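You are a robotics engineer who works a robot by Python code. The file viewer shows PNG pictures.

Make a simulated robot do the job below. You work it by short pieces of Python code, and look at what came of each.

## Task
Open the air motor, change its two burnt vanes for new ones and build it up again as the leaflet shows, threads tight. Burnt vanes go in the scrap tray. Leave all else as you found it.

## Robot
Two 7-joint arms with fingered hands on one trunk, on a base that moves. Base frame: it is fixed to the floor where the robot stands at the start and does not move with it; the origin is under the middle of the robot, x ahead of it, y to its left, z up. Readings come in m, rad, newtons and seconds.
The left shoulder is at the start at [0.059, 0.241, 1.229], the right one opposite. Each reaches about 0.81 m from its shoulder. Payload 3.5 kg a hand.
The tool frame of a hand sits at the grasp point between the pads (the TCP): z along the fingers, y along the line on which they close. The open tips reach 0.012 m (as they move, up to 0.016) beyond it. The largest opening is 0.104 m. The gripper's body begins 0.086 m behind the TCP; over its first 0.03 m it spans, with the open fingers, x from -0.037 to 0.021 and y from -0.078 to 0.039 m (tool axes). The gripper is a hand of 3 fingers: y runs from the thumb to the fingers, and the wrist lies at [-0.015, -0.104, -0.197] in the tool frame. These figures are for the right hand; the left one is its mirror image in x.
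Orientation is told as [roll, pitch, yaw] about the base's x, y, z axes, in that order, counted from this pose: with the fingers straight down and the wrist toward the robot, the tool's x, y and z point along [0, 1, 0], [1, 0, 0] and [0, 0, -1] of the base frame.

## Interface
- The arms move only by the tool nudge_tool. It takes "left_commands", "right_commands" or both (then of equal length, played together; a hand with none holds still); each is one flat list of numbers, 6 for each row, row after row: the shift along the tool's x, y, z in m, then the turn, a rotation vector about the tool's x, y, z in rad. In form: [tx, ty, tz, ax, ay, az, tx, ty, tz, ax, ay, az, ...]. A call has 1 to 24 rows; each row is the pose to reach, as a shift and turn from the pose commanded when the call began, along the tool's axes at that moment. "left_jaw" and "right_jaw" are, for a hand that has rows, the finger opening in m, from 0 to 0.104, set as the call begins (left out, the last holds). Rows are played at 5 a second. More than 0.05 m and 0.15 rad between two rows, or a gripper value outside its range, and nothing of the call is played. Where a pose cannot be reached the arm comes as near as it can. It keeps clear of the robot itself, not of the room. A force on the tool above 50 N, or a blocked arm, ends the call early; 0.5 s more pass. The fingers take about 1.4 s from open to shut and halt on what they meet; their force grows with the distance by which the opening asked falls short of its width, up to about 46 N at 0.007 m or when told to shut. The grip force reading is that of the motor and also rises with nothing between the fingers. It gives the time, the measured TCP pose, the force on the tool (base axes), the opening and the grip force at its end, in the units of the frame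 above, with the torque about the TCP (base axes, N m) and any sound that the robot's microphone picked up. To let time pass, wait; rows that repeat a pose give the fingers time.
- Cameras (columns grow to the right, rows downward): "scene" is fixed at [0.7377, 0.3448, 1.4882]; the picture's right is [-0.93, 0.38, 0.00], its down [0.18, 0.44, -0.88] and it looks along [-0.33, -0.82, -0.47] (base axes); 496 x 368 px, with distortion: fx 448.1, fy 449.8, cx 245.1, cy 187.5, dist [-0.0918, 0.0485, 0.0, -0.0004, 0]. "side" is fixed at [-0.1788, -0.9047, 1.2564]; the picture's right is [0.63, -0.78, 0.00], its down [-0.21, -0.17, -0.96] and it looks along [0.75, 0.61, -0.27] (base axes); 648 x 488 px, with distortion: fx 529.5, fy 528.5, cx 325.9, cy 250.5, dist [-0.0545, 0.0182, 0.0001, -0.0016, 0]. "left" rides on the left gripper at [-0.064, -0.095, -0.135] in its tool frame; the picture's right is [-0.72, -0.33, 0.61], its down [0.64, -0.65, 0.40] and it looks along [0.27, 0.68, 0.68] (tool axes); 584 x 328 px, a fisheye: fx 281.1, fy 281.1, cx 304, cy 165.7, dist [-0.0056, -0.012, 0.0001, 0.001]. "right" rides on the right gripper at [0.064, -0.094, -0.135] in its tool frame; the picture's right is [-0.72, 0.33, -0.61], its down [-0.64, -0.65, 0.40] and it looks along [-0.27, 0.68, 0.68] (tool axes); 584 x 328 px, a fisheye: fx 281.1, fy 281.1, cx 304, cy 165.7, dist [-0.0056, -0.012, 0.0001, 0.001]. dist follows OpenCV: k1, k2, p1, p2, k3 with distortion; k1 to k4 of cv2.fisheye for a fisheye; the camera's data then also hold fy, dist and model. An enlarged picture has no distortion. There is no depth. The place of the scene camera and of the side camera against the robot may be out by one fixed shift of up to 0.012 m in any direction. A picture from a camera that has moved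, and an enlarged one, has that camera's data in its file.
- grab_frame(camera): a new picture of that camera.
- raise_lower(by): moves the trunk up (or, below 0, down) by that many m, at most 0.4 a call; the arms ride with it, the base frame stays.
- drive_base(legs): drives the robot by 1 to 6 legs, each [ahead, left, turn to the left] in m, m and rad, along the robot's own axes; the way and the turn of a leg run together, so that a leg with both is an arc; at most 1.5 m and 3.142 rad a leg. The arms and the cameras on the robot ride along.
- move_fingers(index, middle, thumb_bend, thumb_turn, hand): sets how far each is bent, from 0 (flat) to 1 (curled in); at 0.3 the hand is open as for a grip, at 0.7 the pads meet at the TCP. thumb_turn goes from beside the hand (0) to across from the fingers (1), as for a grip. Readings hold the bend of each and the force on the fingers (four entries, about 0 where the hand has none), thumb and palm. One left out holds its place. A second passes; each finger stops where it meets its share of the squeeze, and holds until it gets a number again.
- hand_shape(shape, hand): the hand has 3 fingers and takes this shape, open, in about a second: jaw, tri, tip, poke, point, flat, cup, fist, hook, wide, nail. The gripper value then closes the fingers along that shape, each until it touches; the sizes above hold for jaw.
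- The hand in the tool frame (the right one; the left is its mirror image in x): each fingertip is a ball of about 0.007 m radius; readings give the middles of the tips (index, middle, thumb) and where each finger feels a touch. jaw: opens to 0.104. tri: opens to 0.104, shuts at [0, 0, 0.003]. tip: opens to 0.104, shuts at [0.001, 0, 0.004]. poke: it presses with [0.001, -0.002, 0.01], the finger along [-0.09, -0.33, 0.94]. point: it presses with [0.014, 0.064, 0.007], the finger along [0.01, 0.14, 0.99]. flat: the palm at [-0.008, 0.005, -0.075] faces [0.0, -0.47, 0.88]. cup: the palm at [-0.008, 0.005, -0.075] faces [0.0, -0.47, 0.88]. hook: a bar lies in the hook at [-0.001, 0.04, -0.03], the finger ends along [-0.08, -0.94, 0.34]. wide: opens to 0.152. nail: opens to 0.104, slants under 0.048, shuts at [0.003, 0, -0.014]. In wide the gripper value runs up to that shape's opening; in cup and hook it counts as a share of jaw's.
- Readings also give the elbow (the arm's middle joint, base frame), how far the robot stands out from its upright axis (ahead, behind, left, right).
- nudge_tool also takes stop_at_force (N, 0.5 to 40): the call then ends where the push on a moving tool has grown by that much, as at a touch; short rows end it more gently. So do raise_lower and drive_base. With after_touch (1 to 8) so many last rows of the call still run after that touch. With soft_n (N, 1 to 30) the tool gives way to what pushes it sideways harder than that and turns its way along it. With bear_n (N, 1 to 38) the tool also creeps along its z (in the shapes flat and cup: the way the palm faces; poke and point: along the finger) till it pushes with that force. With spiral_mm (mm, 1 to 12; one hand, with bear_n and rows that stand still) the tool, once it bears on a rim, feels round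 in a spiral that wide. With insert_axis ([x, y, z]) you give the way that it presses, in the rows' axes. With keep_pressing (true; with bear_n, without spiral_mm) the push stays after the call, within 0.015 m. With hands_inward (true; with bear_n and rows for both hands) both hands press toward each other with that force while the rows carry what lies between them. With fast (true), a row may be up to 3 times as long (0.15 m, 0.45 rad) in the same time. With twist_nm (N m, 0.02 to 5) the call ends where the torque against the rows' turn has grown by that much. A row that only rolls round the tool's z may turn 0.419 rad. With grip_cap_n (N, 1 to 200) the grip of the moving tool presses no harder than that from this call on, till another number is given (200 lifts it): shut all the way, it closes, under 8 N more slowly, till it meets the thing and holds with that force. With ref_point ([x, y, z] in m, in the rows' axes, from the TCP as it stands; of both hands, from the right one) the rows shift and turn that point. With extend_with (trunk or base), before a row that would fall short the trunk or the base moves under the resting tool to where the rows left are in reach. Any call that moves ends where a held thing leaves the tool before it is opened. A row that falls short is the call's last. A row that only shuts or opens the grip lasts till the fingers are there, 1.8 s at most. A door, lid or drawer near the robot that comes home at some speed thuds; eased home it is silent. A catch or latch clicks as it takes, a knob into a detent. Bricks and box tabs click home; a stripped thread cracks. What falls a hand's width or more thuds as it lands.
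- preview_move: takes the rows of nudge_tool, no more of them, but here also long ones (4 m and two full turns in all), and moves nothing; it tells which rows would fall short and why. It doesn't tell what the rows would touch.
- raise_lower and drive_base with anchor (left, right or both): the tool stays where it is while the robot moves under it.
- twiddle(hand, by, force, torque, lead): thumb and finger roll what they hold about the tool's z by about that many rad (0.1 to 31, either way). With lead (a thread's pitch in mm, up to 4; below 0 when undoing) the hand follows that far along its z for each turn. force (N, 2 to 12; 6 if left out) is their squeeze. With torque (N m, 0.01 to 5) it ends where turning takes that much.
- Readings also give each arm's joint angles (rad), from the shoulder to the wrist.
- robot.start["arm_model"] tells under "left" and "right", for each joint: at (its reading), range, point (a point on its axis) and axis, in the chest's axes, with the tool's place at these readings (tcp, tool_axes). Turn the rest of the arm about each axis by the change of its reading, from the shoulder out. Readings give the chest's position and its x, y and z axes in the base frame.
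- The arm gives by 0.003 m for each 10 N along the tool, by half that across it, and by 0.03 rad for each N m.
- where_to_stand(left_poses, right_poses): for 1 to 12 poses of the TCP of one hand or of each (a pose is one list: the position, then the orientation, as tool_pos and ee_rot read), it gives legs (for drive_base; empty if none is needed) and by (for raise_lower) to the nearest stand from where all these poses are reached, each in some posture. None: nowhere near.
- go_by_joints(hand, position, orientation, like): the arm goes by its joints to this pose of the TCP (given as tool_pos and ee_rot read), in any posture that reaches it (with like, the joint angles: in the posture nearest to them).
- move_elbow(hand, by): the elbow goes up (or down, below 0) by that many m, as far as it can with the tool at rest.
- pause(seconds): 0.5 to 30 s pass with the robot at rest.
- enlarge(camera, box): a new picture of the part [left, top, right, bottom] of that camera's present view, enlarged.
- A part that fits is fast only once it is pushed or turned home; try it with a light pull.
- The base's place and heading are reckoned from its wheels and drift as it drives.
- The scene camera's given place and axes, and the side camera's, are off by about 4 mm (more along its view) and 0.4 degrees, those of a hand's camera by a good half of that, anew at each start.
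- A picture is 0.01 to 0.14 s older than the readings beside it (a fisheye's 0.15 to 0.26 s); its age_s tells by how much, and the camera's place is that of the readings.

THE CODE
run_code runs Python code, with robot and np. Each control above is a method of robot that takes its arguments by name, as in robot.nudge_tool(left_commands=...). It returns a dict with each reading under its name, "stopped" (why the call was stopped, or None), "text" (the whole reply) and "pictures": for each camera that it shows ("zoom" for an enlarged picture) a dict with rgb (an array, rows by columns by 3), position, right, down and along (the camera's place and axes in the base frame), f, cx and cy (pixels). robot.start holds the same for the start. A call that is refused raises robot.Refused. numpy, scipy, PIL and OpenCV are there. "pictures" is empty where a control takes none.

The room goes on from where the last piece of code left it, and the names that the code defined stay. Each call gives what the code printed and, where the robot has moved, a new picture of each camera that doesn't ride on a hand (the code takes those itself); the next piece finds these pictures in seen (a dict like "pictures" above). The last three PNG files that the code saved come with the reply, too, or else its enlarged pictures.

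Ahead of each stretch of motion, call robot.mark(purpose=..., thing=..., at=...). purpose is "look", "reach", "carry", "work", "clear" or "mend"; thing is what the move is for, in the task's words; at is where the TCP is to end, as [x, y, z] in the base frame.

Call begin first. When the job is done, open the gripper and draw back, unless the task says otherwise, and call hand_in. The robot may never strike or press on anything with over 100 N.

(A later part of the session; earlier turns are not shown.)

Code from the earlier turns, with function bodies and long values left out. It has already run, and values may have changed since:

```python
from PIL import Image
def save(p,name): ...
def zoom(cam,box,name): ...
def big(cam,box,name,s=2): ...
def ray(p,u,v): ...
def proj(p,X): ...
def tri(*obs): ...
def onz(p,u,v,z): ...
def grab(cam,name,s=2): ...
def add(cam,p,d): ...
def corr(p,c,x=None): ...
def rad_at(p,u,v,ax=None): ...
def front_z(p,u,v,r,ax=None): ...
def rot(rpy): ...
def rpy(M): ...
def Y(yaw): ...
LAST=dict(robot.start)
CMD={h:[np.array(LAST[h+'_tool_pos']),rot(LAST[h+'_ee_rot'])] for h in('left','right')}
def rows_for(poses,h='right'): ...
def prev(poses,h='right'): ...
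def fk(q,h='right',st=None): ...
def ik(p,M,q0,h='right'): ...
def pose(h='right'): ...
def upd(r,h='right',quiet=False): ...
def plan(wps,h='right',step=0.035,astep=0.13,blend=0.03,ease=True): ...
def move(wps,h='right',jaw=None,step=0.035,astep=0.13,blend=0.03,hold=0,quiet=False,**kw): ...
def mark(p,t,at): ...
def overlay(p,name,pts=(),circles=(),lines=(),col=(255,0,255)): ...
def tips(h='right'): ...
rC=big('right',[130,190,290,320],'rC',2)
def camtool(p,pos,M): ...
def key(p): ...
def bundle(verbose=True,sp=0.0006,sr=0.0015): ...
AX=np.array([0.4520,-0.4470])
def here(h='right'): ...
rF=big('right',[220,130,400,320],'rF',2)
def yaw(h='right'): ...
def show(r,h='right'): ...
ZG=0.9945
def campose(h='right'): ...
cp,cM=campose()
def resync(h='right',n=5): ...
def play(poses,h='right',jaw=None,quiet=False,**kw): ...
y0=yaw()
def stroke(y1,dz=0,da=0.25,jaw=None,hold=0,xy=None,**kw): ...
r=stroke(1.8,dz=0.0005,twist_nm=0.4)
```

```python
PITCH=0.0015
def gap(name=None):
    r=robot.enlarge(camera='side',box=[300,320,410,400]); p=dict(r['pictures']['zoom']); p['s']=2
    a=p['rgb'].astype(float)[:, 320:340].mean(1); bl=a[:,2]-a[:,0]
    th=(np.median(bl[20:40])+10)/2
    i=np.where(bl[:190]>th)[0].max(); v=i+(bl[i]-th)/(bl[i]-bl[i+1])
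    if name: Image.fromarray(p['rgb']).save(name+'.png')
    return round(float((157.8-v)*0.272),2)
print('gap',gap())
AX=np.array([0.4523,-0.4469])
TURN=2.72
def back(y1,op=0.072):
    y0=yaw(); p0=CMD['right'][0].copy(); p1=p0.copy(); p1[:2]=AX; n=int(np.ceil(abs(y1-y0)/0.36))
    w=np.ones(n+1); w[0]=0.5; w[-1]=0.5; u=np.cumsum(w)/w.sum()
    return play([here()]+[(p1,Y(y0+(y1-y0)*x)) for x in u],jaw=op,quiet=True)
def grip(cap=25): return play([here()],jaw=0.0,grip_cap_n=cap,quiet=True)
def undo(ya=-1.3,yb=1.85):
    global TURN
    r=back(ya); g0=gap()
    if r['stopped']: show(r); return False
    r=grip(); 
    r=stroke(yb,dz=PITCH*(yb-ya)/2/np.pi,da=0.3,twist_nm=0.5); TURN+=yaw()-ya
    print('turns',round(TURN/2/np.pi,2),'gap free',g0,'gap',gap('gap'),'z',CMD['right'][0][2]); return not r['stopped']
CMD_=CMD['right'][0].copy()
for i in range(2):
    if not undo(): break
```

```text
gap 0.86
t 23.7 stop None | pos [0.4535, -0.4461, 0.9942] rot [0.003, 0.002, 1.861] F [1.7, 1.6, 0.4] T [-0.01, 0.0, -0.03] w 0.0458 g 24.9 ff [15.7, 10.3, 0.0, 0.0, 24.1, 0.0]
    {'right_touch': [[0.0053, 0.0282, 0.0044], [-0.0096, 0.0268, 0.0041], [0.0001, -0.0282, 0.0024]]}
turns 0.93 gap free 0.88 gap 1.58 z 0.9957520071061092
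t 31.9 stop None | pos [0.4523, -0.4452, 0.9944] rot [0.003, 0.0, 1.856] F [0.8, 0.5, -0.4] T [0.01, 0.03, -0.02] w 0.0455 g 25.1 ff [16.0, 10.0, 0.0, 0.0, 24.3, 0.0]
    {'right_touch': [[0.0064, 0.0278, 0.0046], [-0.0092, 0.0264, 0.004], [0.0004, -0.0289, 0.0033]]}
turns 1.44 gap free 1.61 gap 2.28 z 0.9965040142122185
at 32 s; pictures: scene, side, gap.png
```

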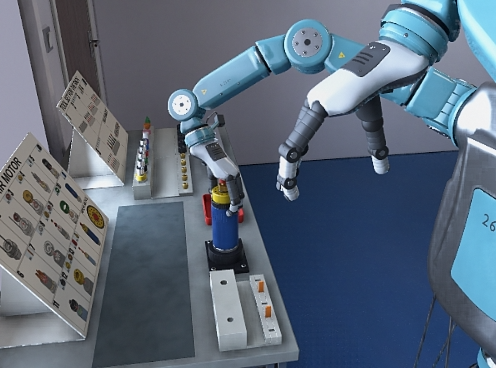

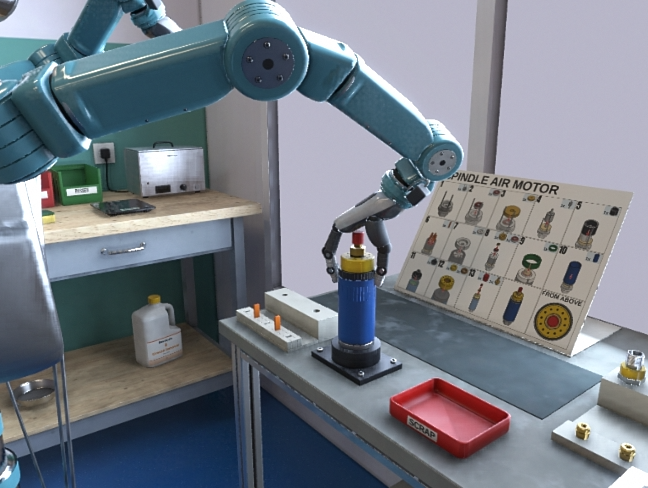

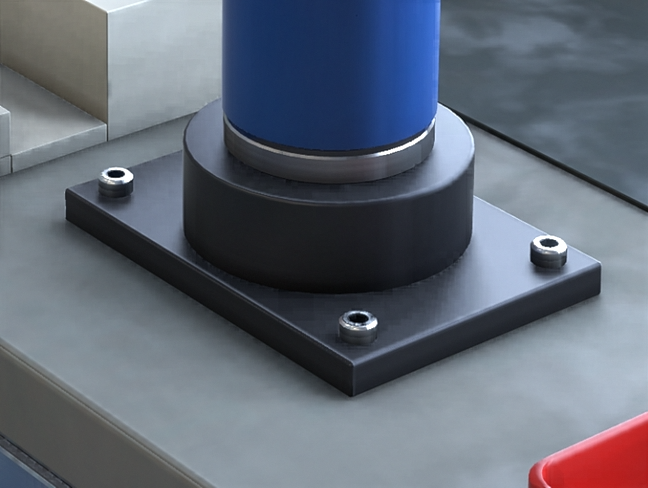

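```python
def zthread(): return 0.9945+PITCH*TURN/2/np.pi
def back(y1,op=0.072,z=None):
    y0=yaw(); p1=np.array([*AX,zthread() if z is None else z]); n=int(np.ceil(abs(y1-y0)/0.36))
    w=np.ones(n+1); w[0]=0.5; w[-1]=0.5; u=np.cumsum(w)/w.sum()
    return play([here()]+[(p1,Y(y0+(y1-y0)*x)) for x in u],jaw=op,quiet=True)
GL=[2.28]
def undo(ya=-1.3,yb=1.85,pull=0.001):
    global TURN
    r=back(ya); g0=gap()
    if r['stopped'] or abs(g0-GL[-1])>0.25: print('free gap',g0); show(r); return False
    r=grip()
    r=stroke(yb,dz=PITCH*(yb-ya)/2/np.pi+pull,da=0.3,twist_nm=0.5); TURN+=yaw()-ya
    g=gap('gap'); GL.append(g)
    print('turns',round(TURN/2/np.pi,2),'gap free',g0,'gap',g)
    return not r['stopped'] and abs(g-g0-0.72)<0.17 and not any('sound' in k or 'hear' in k for k in r)
for i in range(4):
    if not undo(): break
```

```text
t 40.1 stop None | pos [0.453, -0.4464, 0.997] rot [0.004, -0.003, 1.86] F [-0.3, 2.1, -3.0] T [0.06, 0.03, 0.02] w 0.045 g 24.8 ff [16.1, 10.5, 0.1, 0.0, 23.7, 0.0]
    {'right_touch': [[0.0047, 0.0282, 0.0035], [-0.0098, 0.0275, 0.0048], [-0.001, -0.0292, 0.0034]]}
turns 1.94 gap free 2.29 gap 2.99
t 48.2 stop None | pos [0.4521, -0.4469, 0.9983] rot [0.0, -0.007, 1.859] F [1.9, 3.0, -0.1] T [-0.03, -0.04, -0.01] w 0.0455 g 25.1 ff [16.1, 9.8, 0.1, 0.1, 22.7, 0.0]
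    {'right_touch': [[0.0058, 0.0284, 0.0042], [-0.0108, 0.0264, 0.0033], [-0.0013, -0.029, 0.0026]]}
turns 2.44 gap free 2.99 gap 3.63
t 56.4 stop None | pos [0.4525, -0.4476, 0.9986] rot [0.003, 0.001, 1.86] F [-0.3, 1.3, -3.7] T [0.04, 0.0, -0.04] w 0.0454 g 24.8 ff [16.3, 9.7, 0.1, 0.1, 23.5, 0.0]
    {'right_touch': [[0.0046, 0.0289, 0.0034], [-0.0094, 0.0284, 0.0044], [-0.001, -0.0287, 0.0027]]}
turns 2.94 gap free 3.69 gap 4.43
t 64.5 stop None | pos [0.4521, -0.4463, 1.0011] rot [-0.002, -0.003, 1.859] F [3.1, 1.4, -0.9] T [0.09, -0.02, -0.01] w 0.0383 g 24.5 ff [17.2, 10.0, 0.0, 0.0, 25.9, 0.1]
    {'right_touch': [[0.0054, 0.0285, 0.0039], [-0.0089, 0.0277, 0.0103], [-0.002, -0.0296, 0.0039]]}
turns 3.44 gap free 4.42 gap 4.52
at 64 s; pictures: scene, side, gap.png
```

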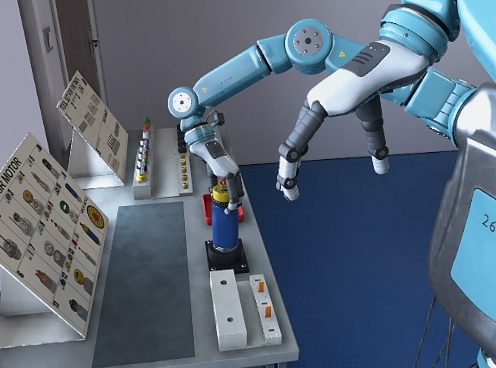

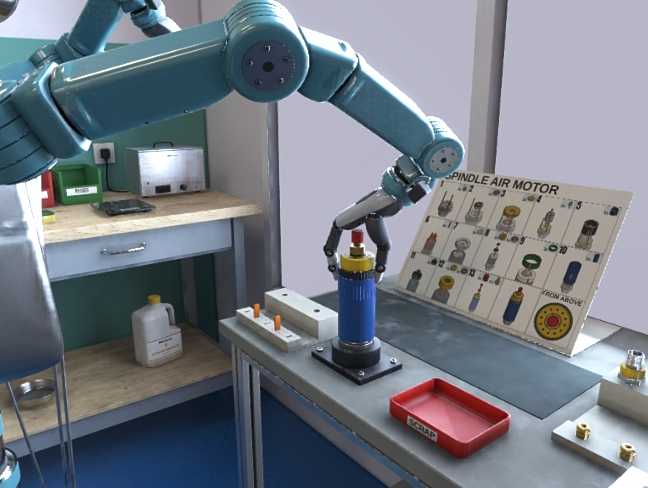

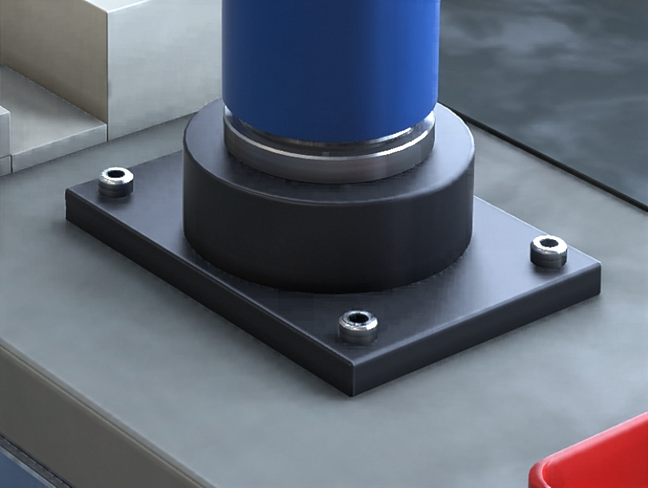

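```python
print(LAST['right_fingertips'],LAST['right_bend'])
sG=big('side',[300,205,420,315],'sG',2)
cG=big('scene',[180,150,270,235],'cG',2)
```

```text
[[0.0061, 0.0293, 0.0037], [-0.0116, 0.0287, 0.0037], [-0.0022, -0.0302, 0.0032]] [0.53, 0.54, 0.58, 1.0]
at 64 s; pictures: sG.png, cG.png
```

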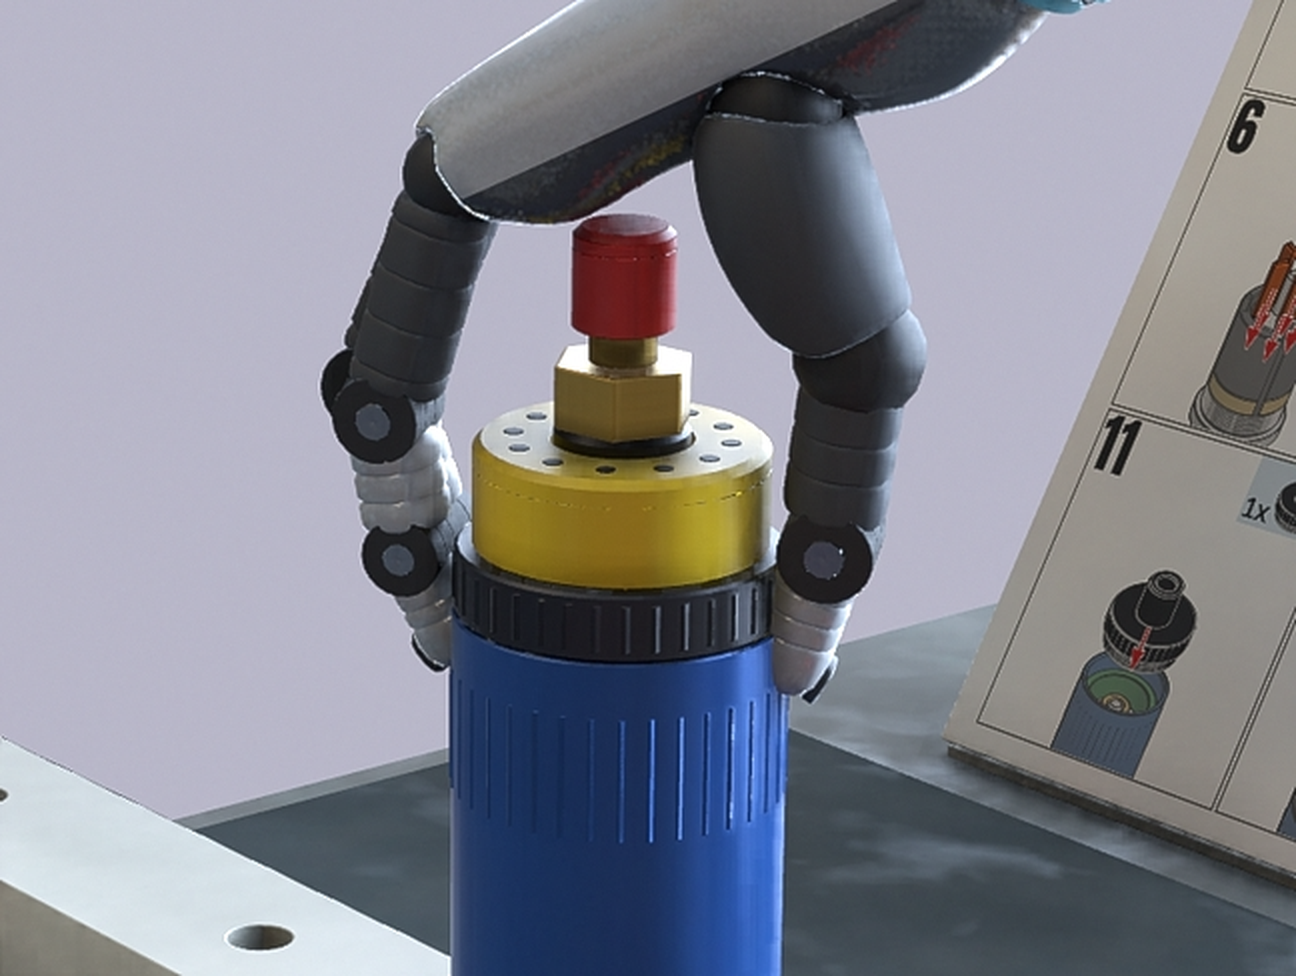

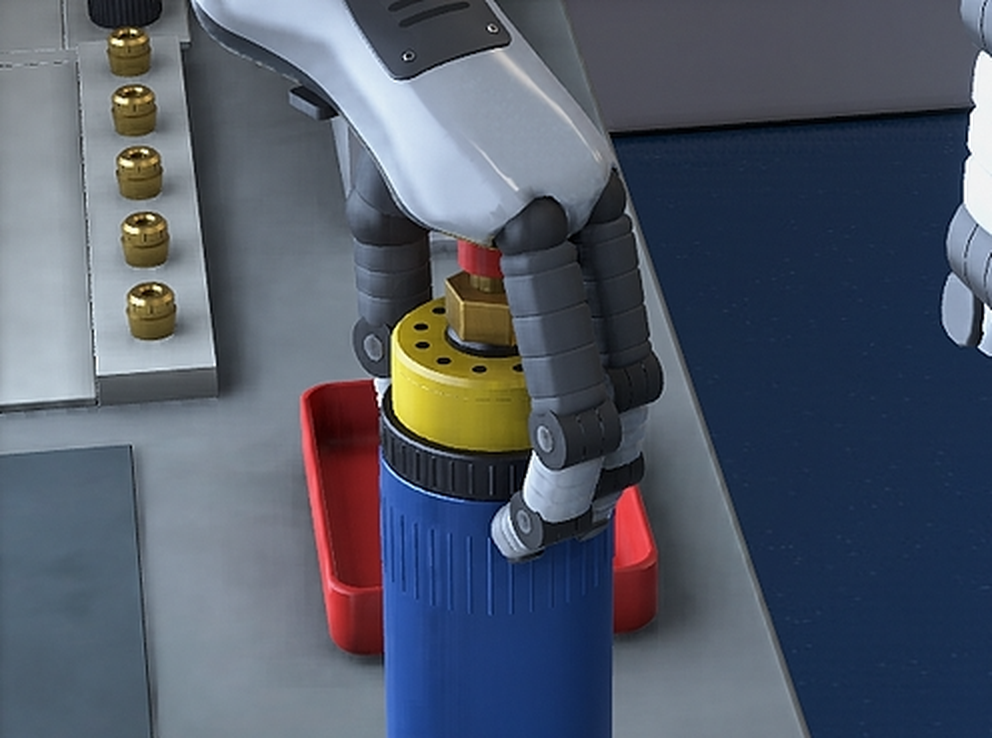

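```python
mark('carry','air motor housing',[0.56,-0.69,0.96])
p0,M0=here(); print(p0)
r=play([(p0+[0,0,0.002*i],M0) for i in range(0,6)]+[(p0+[0,0,0.01],M0)]*2,jaw=0.0,grip_cap_n=14,stop_at_force=12)
print(gap(),r['right_fingertips'])
sG=big('side',[300,205,420,365],'sG',2)
```

```text
[ 0.4523 -0.4469  1.0007]
t 66.2 stop None | pos [0.4529, -0.448, 1.0088] rot [0.003, -0.002, 1.859] F [2.73, 3.12, -7.14] T [0.02, 0.02, -0.03] w 0.0402 g 14.1 ff [10.7, 6.6, 0.1, 0.1, 14.8, 0.1]
    {'right_touch': [[0.0063, 0.0275, 0.0042], [-0.0089, 0.0275, 0.0101], [-0.0015, -0.0292, 0.0018]]}
8.2 [[0.0067, 0.0285, 0.0038], [-0.0121, 0.0278, 0.0058], [-0.0023, -0.0316, 0.0032]]
at 66 s; pictures: scene, side, sG.png
```

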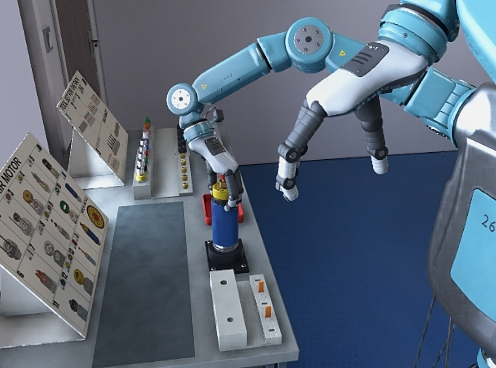

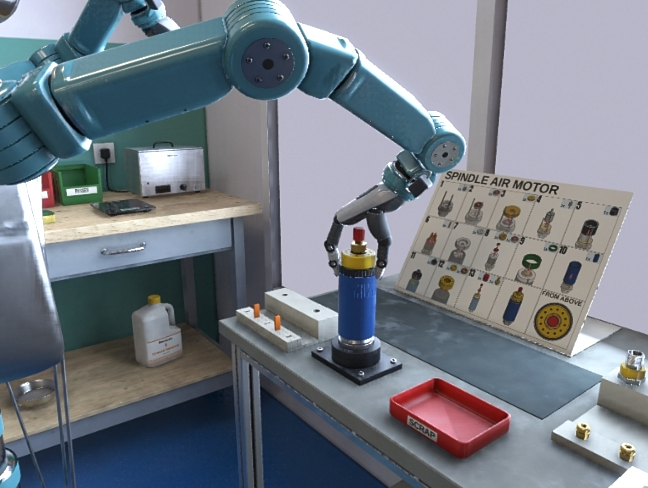

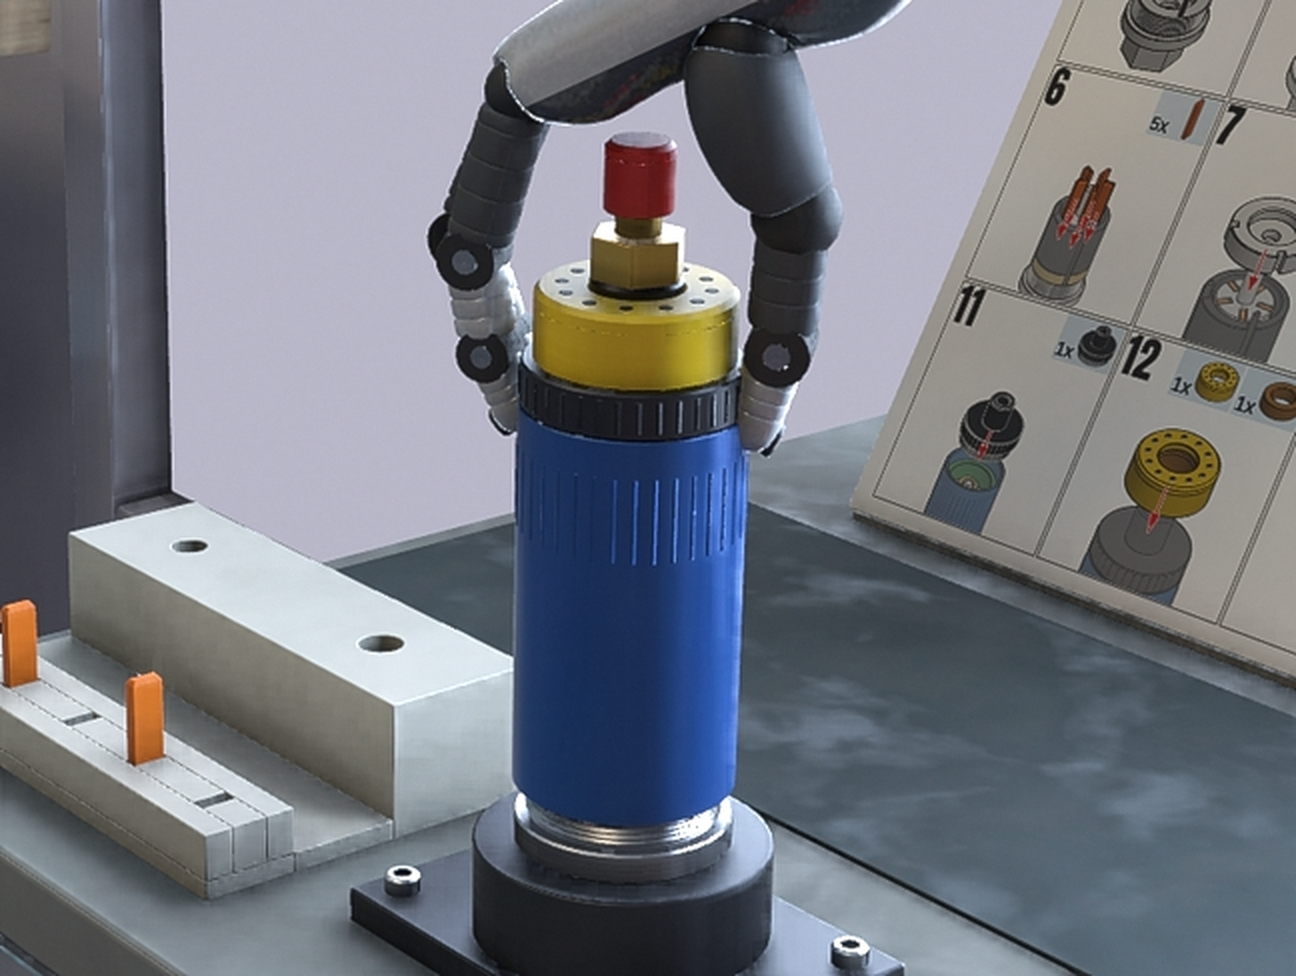

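```python
g0=gap()
r=upd(robot.pause(seconds=1.0)); print(g0,gap(),r['right_fingertips'])
rF=big('right',[220,150,380,320],'rF',2)
cG=big('scene',[185,165,265,230],'cG',2)
```

```text
t 67.2 stop None | pos [0.4529, -0.448, 1.0088] rot [0.003, -0.002, 1.859] F [2.1, 3.06, -7.15] T [0.06, 0.04, -0.01] w 0.0402 g 14.1 ff [10.6, 6.4, 0.0, 0.1, 14.8, 0.0]
    {'right_touch': [[0.0075, 0.0277, 0.0039], [-0.009, 0.0266, 0.0102], [-0.0017, -0.0283, 0.0027]]}
8.21 8.2 [[0.0067, 0.0285, 0.0038], [-0.0121, 0.0278, 0.0058], [-0.0023, -0.0316, 0.0032]]
at 67 s; pictures: scene, side, rF.png, cG.png
```

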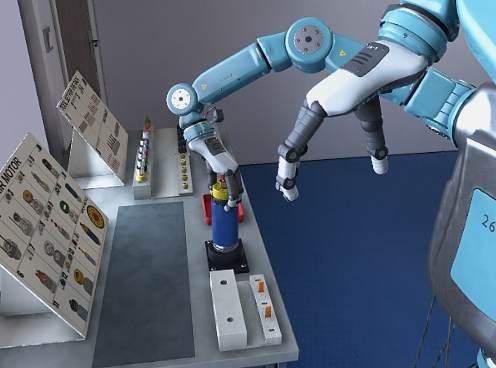

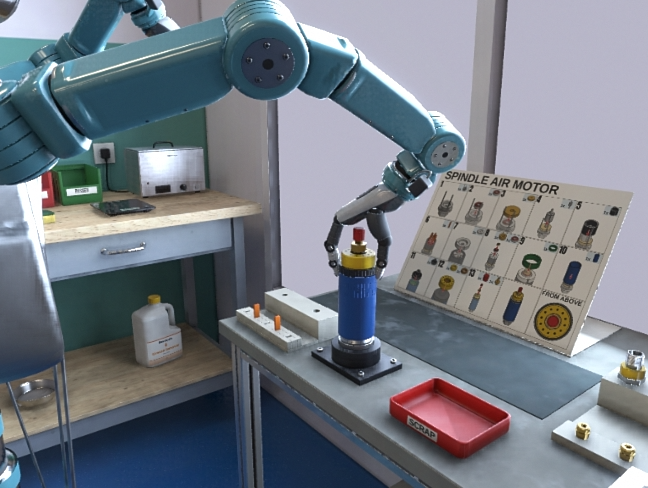

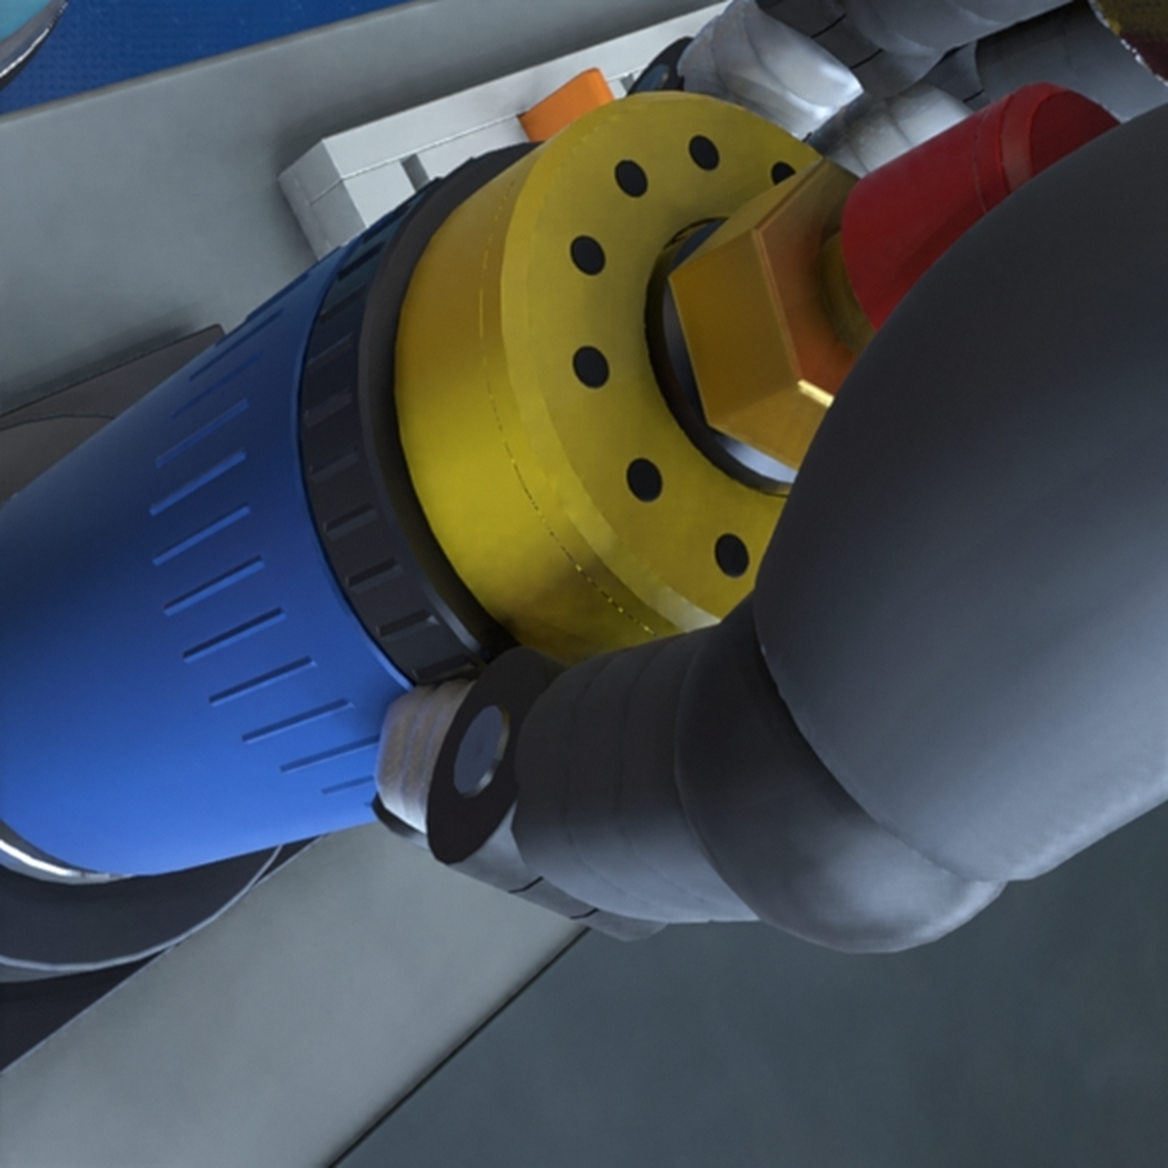

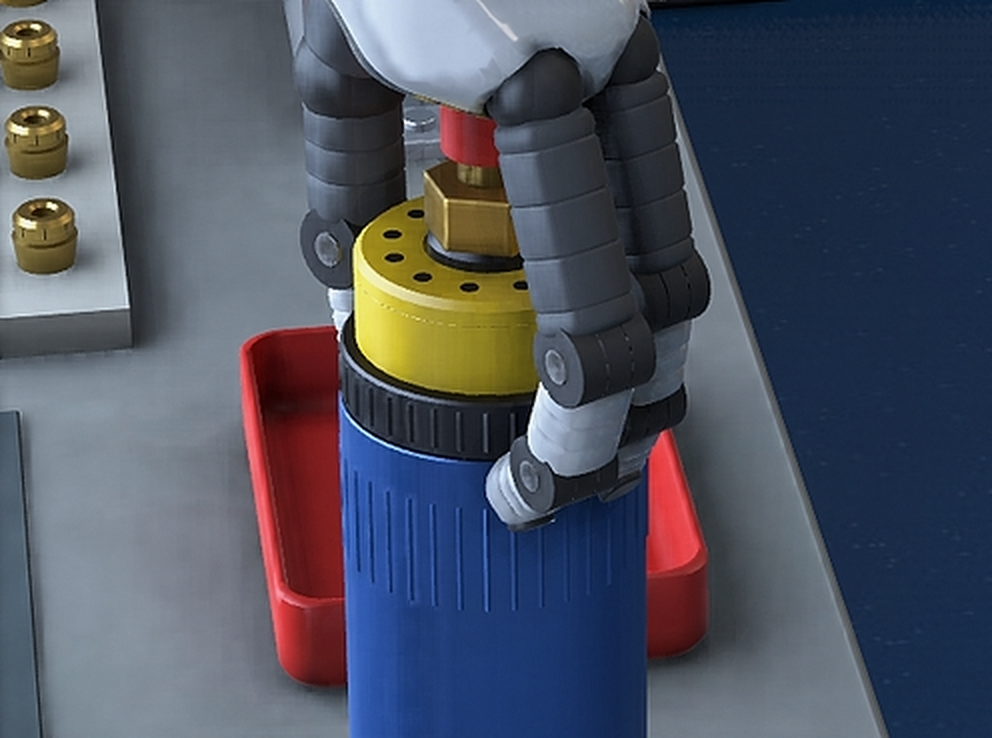

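```python
def gapz(box=[300,270,410,380]):
    r=robot.enlarge(camera='side',box=box); p=dict(r['pictures']['zoom']); p['s']=1; q=corr(p,'side')
    u=int(proj(q,[*AX,0.92])[0]); a=p['rgb'].astype(float)[:,u-8:u+8].mean(1); bl=a[:,2]-a[:,0]
    i=np.where(bl>45)[0].max(); return front_z(q,u,i+0.5,0.0293)
z0=gapz()
p0,M0=here(); p1=p0+[0.0004,0.0006,0]
r=play([(p1+[0,0,0.004*i],M0) for i in range(0,6)]+[(p1+[0,0,0.02],M0)]*2,grip_cap_n=20,stop_at_force=8)
print(z0,gapz(),r['right_fingertips'])
sG=big('side',[300,195,420,365],'sG',2)
```

```text
t 69.0 stop None | pos [0.4539, -0.4458, 1.0313] rot [0.004, 0.0, 1.856] F [0.36, -0.13, -4.76] T [-0.03, -0.02, -0.01] w 0.039 g 19.9 ff [13.8, 7.2, 0.1, 0.0, 21.4, 0.1]
    {'right_touch': [[0.0073, 0.0285, 0.0044], [-0.0079, 0.0266, 0.0117], [-0.0025, -0.0292, 0.0032]]}
0.9011 0.9221 [[0.0069, 0.0281, 0.0043], [-0.0119, 0.0274, 0.0054], [-0.0023, -0.0316, 0.0032]]
at 69 s; pictures: scene, side, sG.png
```

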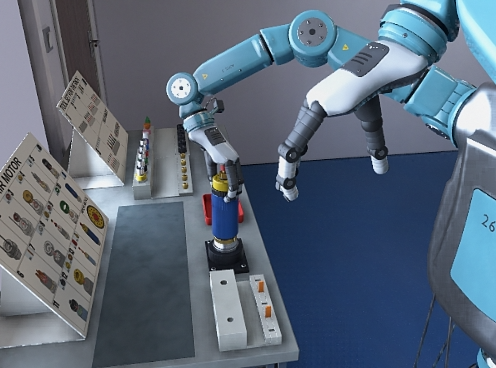

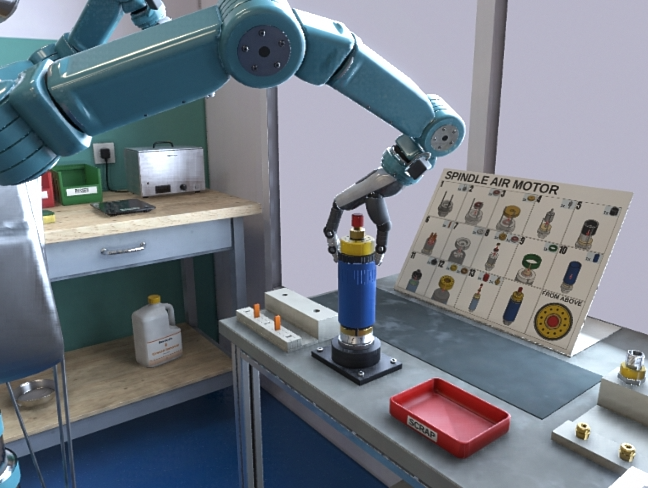

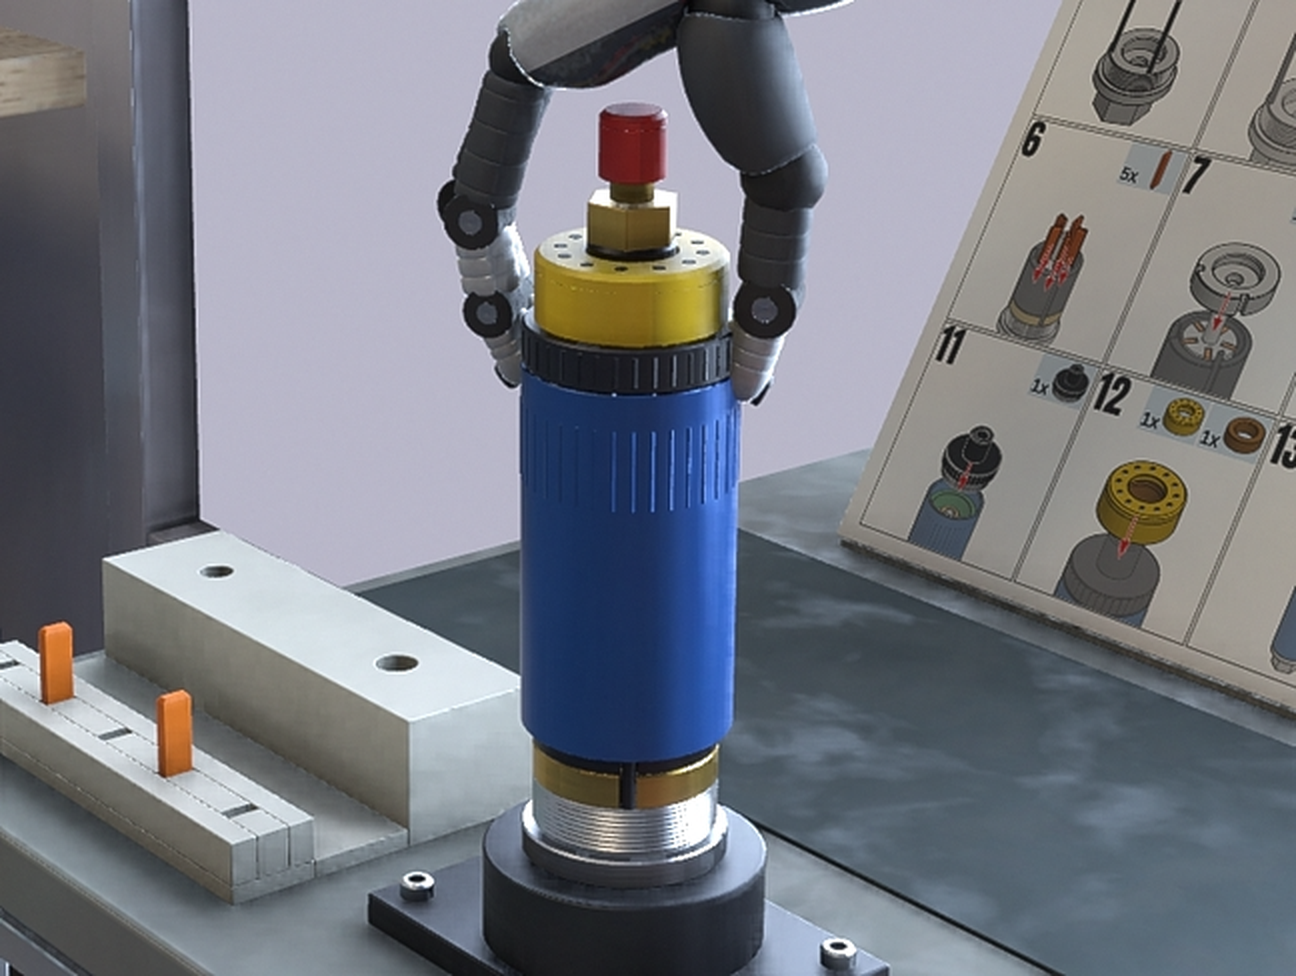

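```python
p0,M0=here(); HOUS_XY=p0[:2].copy(); HOUS_DZ=p0[2]-0.9221; print(p0,HOUS_DZ)
r=move([(p0+[0,0,0.085],M0)],step=0.008,hold=2)
print(r['right_fingertips'],r['right_joint angles'])
sG=big('side',[290,215,430,375],'sG',2)
cG=big('scene',[175,130,275,270],'cG',2)
```

```text
[ 0.4527 -0.4463  1.0307] 0.10856139480447025
t 71.9 stop None | pos [0.454, -0.4455, 1.117] rot [0.002, 0.0, 1.856] F [-0.07, 0.4, -4.21] T [0.01, -0.02, 0.02] w 0.039 g 20.3 ff [13.7, 8.7, 0.0, 0.1, 21.9, 0.0]
    {'right_touch': [[0.0075, 0.0286, 0.0039], [-0.0079, 0.0262, 0.0112], [-0.0021, -0.0291, 0.0027]]}
[[0.0069, 0.0281, 0.0043], [-0.0115, 0.0274, 0.0052], [-0.0036, -0.0312, 0.0034]] [-0.691, 2.389, 0.155, 0.984, -0.112, 1.695, 0.953]
at 72 s; pictures: scene, side, sG.png, cG.png
```

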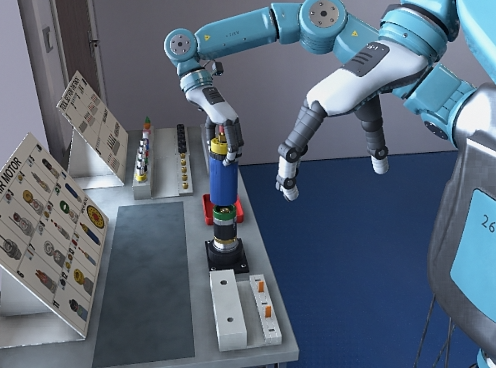

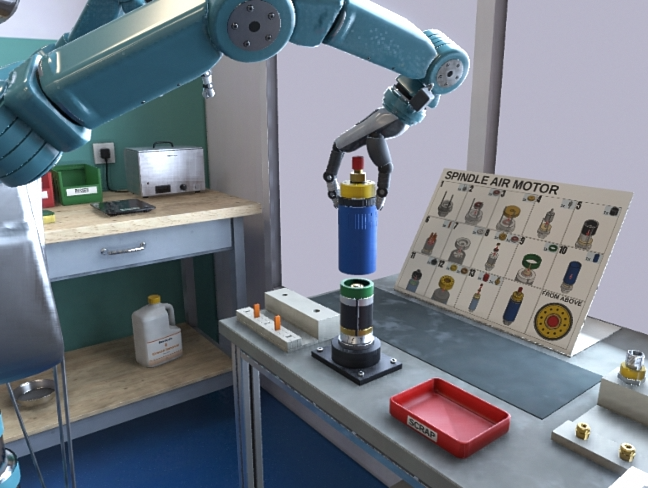

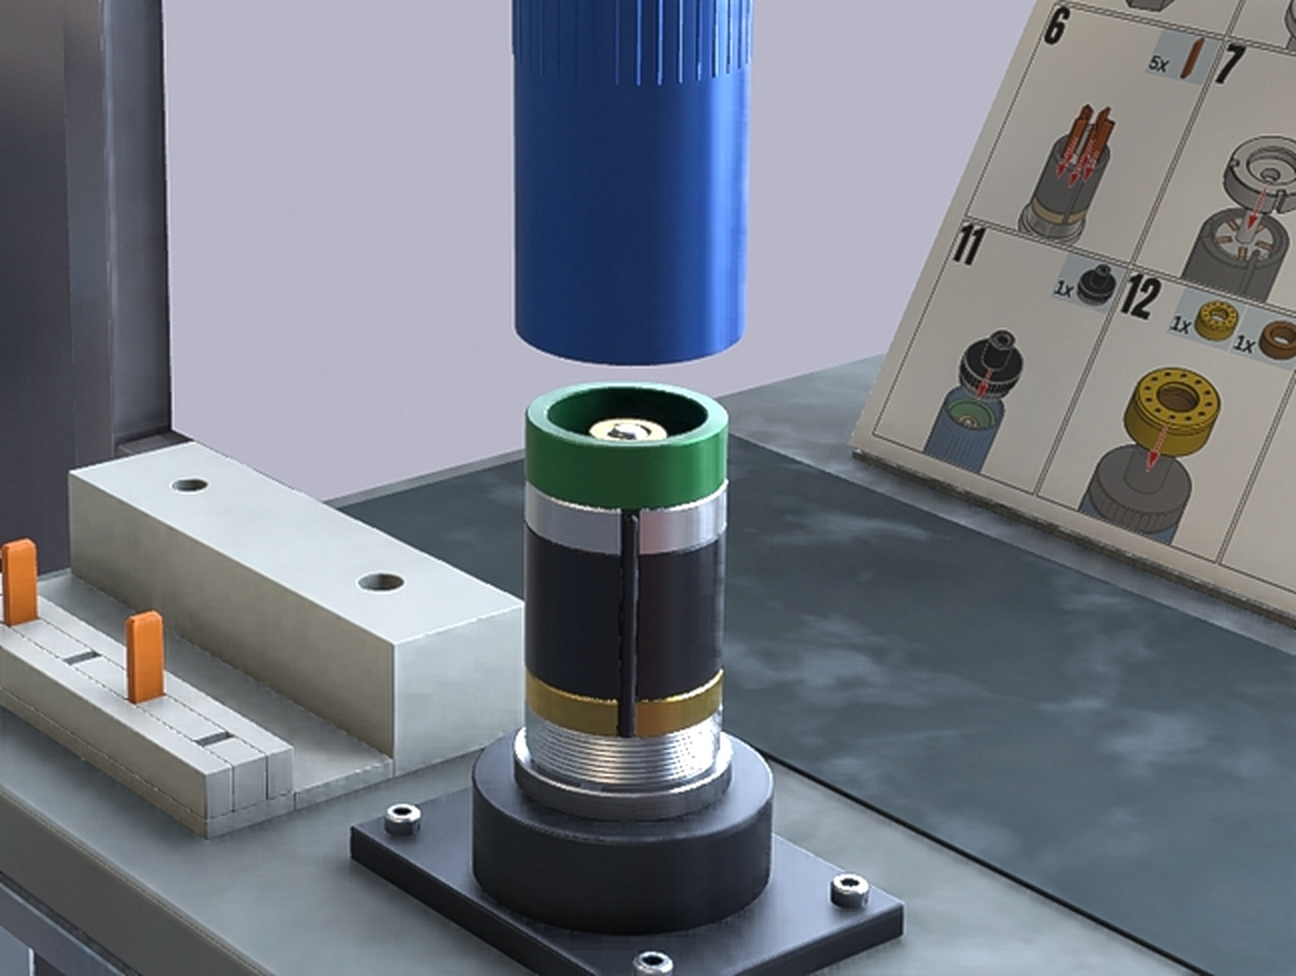

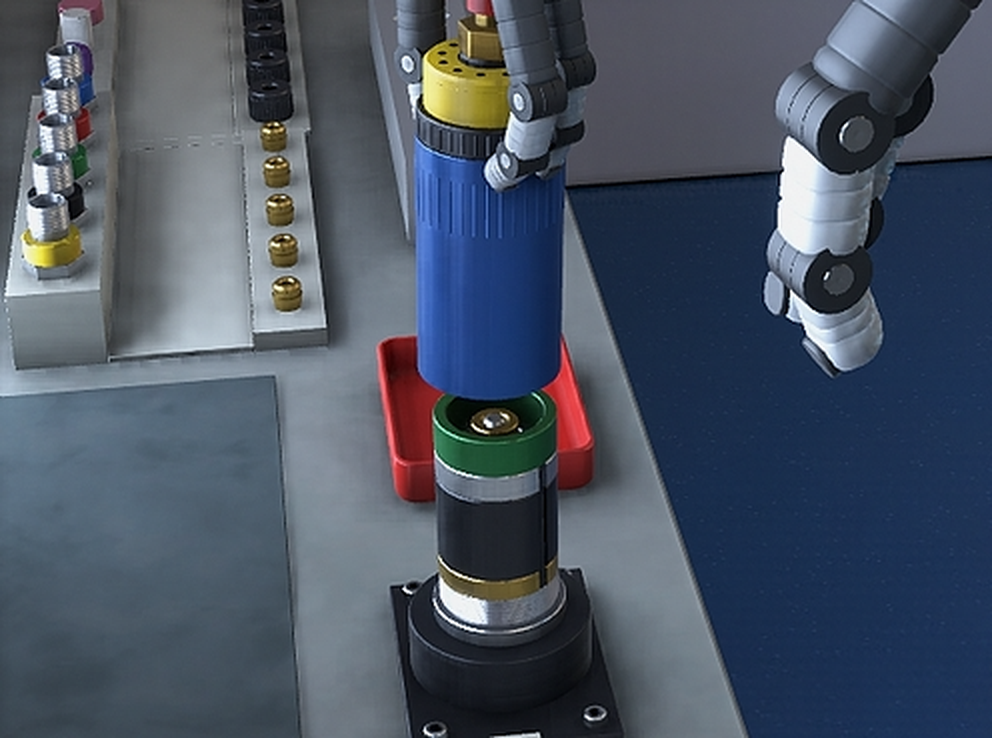

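```python
BU=np.array([np.cos(-0.232),np.sin(-0.232)]); BV=np.array([-BU[1],BU[0]])
def bench(u,v): return AX+u*BU+v*BV
HP=bench(0.15,-0.22); print(HP)
p0,M0=here()
mark('carry','air motor housing',[*HP,0.96])
mid=p0[:2]+0.85*(HP-p0[:2])
r=move([([*mid,1.115],Y(0.8)),([*HP,1.04],Y(0.5)),([*HP,0.969],Y(0.5))],step=0.02,astep=0.09,blend=0.04,hold=2)
sG=big('side',[440,230,640,440],'sG',2)
print(r['right_fingertips'],r['right_joint angles'])
```

```text
[ 0.5477 -0.6955]
t 73.5 stop None | pos [0.483, -0.5216, 1.1145] rot [-0.001, -0.001, 1.478] F [0.4, -0.7, -4.2] T [0.02, -0.01, 0.02] w 0.0387 g 20.0 ff [14.7, 7.7, 0.0, 0.1, 22.1, 0.1]
    {'right_touch': [[0.0063, 0.0281, 0.0044], [-0.0087, 0.0263, 0.0114], [-0.0013, -0.0292, 0.0027]], 'right hand out of reach, approached as far as the arm can': 'row 5 (row 5: joint 1, 6 at its end (1 is at the shoulder); short by 0.008 m and 0.035 rad)'}
[[0.0068, 0.0296, 0.0044], [-0.0117, 0.0272, 0.0049], [-0.0024, -0.0312, 0.003]] [-1.152, 2.395, 0.25, 0.169, 0.122, 1.981, 1.11]
at 74 s; pictures: scene, side, sG.png
```

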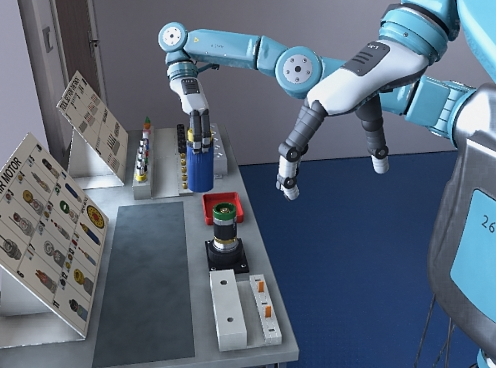

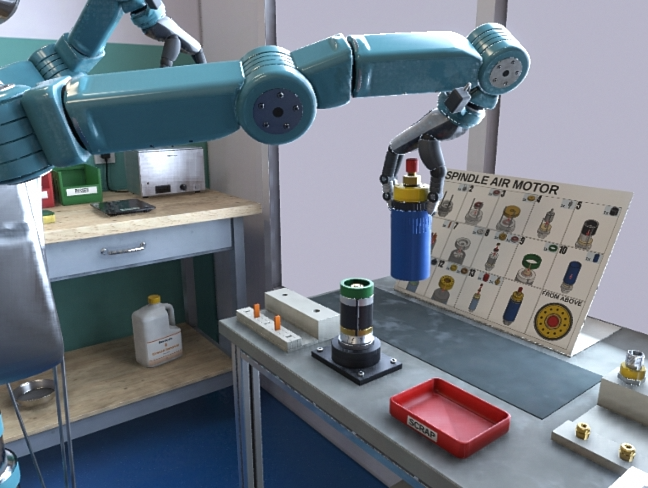

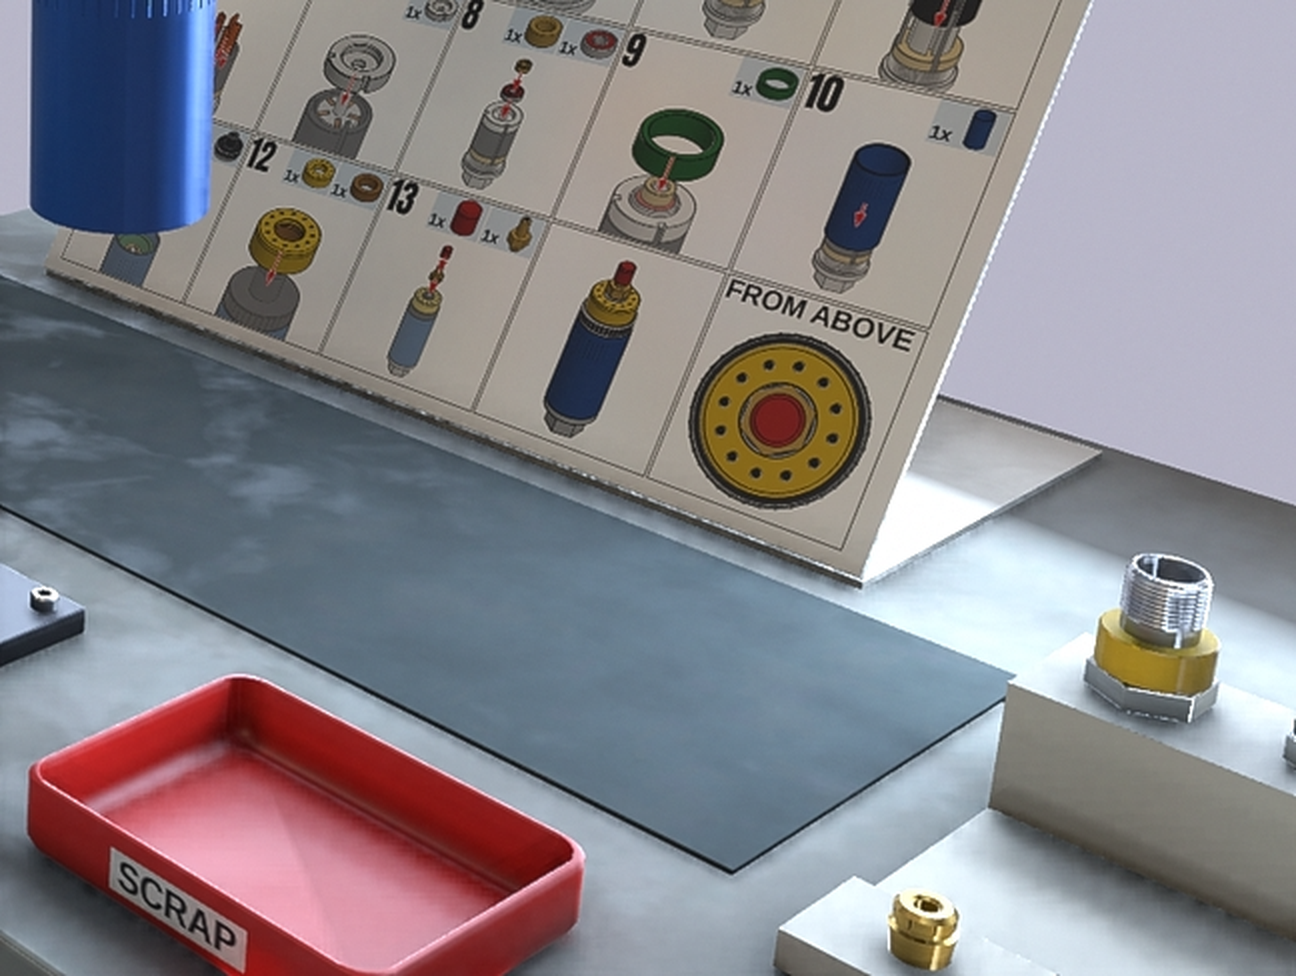

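```python
def short(r): return [ (k,v) for k,v in r.items() if 'out of reach' in k]
def play(poses,h='right',jaw=None,quiet=False,check=True,**kw):
    a={h+'_commands':rows_for(poses,h)}
    if check:
        t=robot.preview_move(**a)['text']
        if not t.startswith('every row is in reach'): raise RuntimeError(t)
    if jaw is not None: a[h+'_jaw']=float(jaw)
    r=upd(robot.nudge_tool(**a,**kw),h,quiet)
    if short(r): r['stopped']=r['stopped'] or str(short(r))
    if r['stopped'] or 'bear_n' in kw or 'soft_n' in kw: print('   cmd',resync(h))
    else: CMD[h]=[np.array(poses[-1][0],float),poses[-1][1]]
    return r
print(resync(),rpy(CMD['right'][1]))
HP=bench(0.135,-0.16); print(HP)
W=[([0.478,-0.53,1.10],Y(0.6)),([*HP,1.03],Y(-0.55)),([*HP,0.969],Y(-0.6))]
ps=plan(W,step=0.02,astep=0.11,blend=0.04); print(len(ps))
print(prev(ps[:24])['text'])
q=np.array(LAST['right_joint angles'])
for p,M in ps[::3]+ps[-1:]:
    q,e=ik(p,M,q); print(p,q.round(2),round(e,3))
```

```text
[ 0.4819 -0.5229  1.1154] [-0.001 -0.001  1.478]
[ 0.5469 -0.6337]
23
every row is in reach
right fingertips at the last pose, as now bent (base frame): [[0.574, -0.645, 0.965], [0.562, -0.659, 0.964], [0.52, -0.618, 0.966]]
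[ 0.4816 -0.5235  1.1142] [-1.15  2.39  0.14  0.17  0.24  1.96  1.15] 0.314
[ 0.4802 -0.5261  1.1085] [-1.15  2.37  0.03  0.17  0.4   1.85  1.4 ] 2.277
[ 0.4795 -0.531   1.1004] [-1.15  2.34  0.    0.18  0.42  1.73  1.64] 4.331
[ 0.4882 -0.5454  1.0896] [-0.43  2.42 -0.44  1.28  0.42  0.85  1.65] 0.002
[ 0.5078 -0.5749  1.0697] [-0.5   2.44 -0.45  1.28  0.47  0.64  1.88] 0.0
[ 0.5275 -0.6044  1.0497] [-0.63  2.5  -0.47  1.23  0.55  0.48  2.15] 0.001
[ 0.5406 -0.6242  1.0337] [-0.75  2.57 -0.47  1.18  0.39  0.35  2.65] 0.002
[ 0.5469 -0.6337  0.9769] [-0.92  2.52 -0.39  1.09  0.41  0.28  2.67] 0.0
[ 0.5469 -0.6337  0.969 ] [-0.94  2.51 -0.37  1.09  0.42  0.27  2.67] 0.0
at 74 s; pictures: scene, side
```

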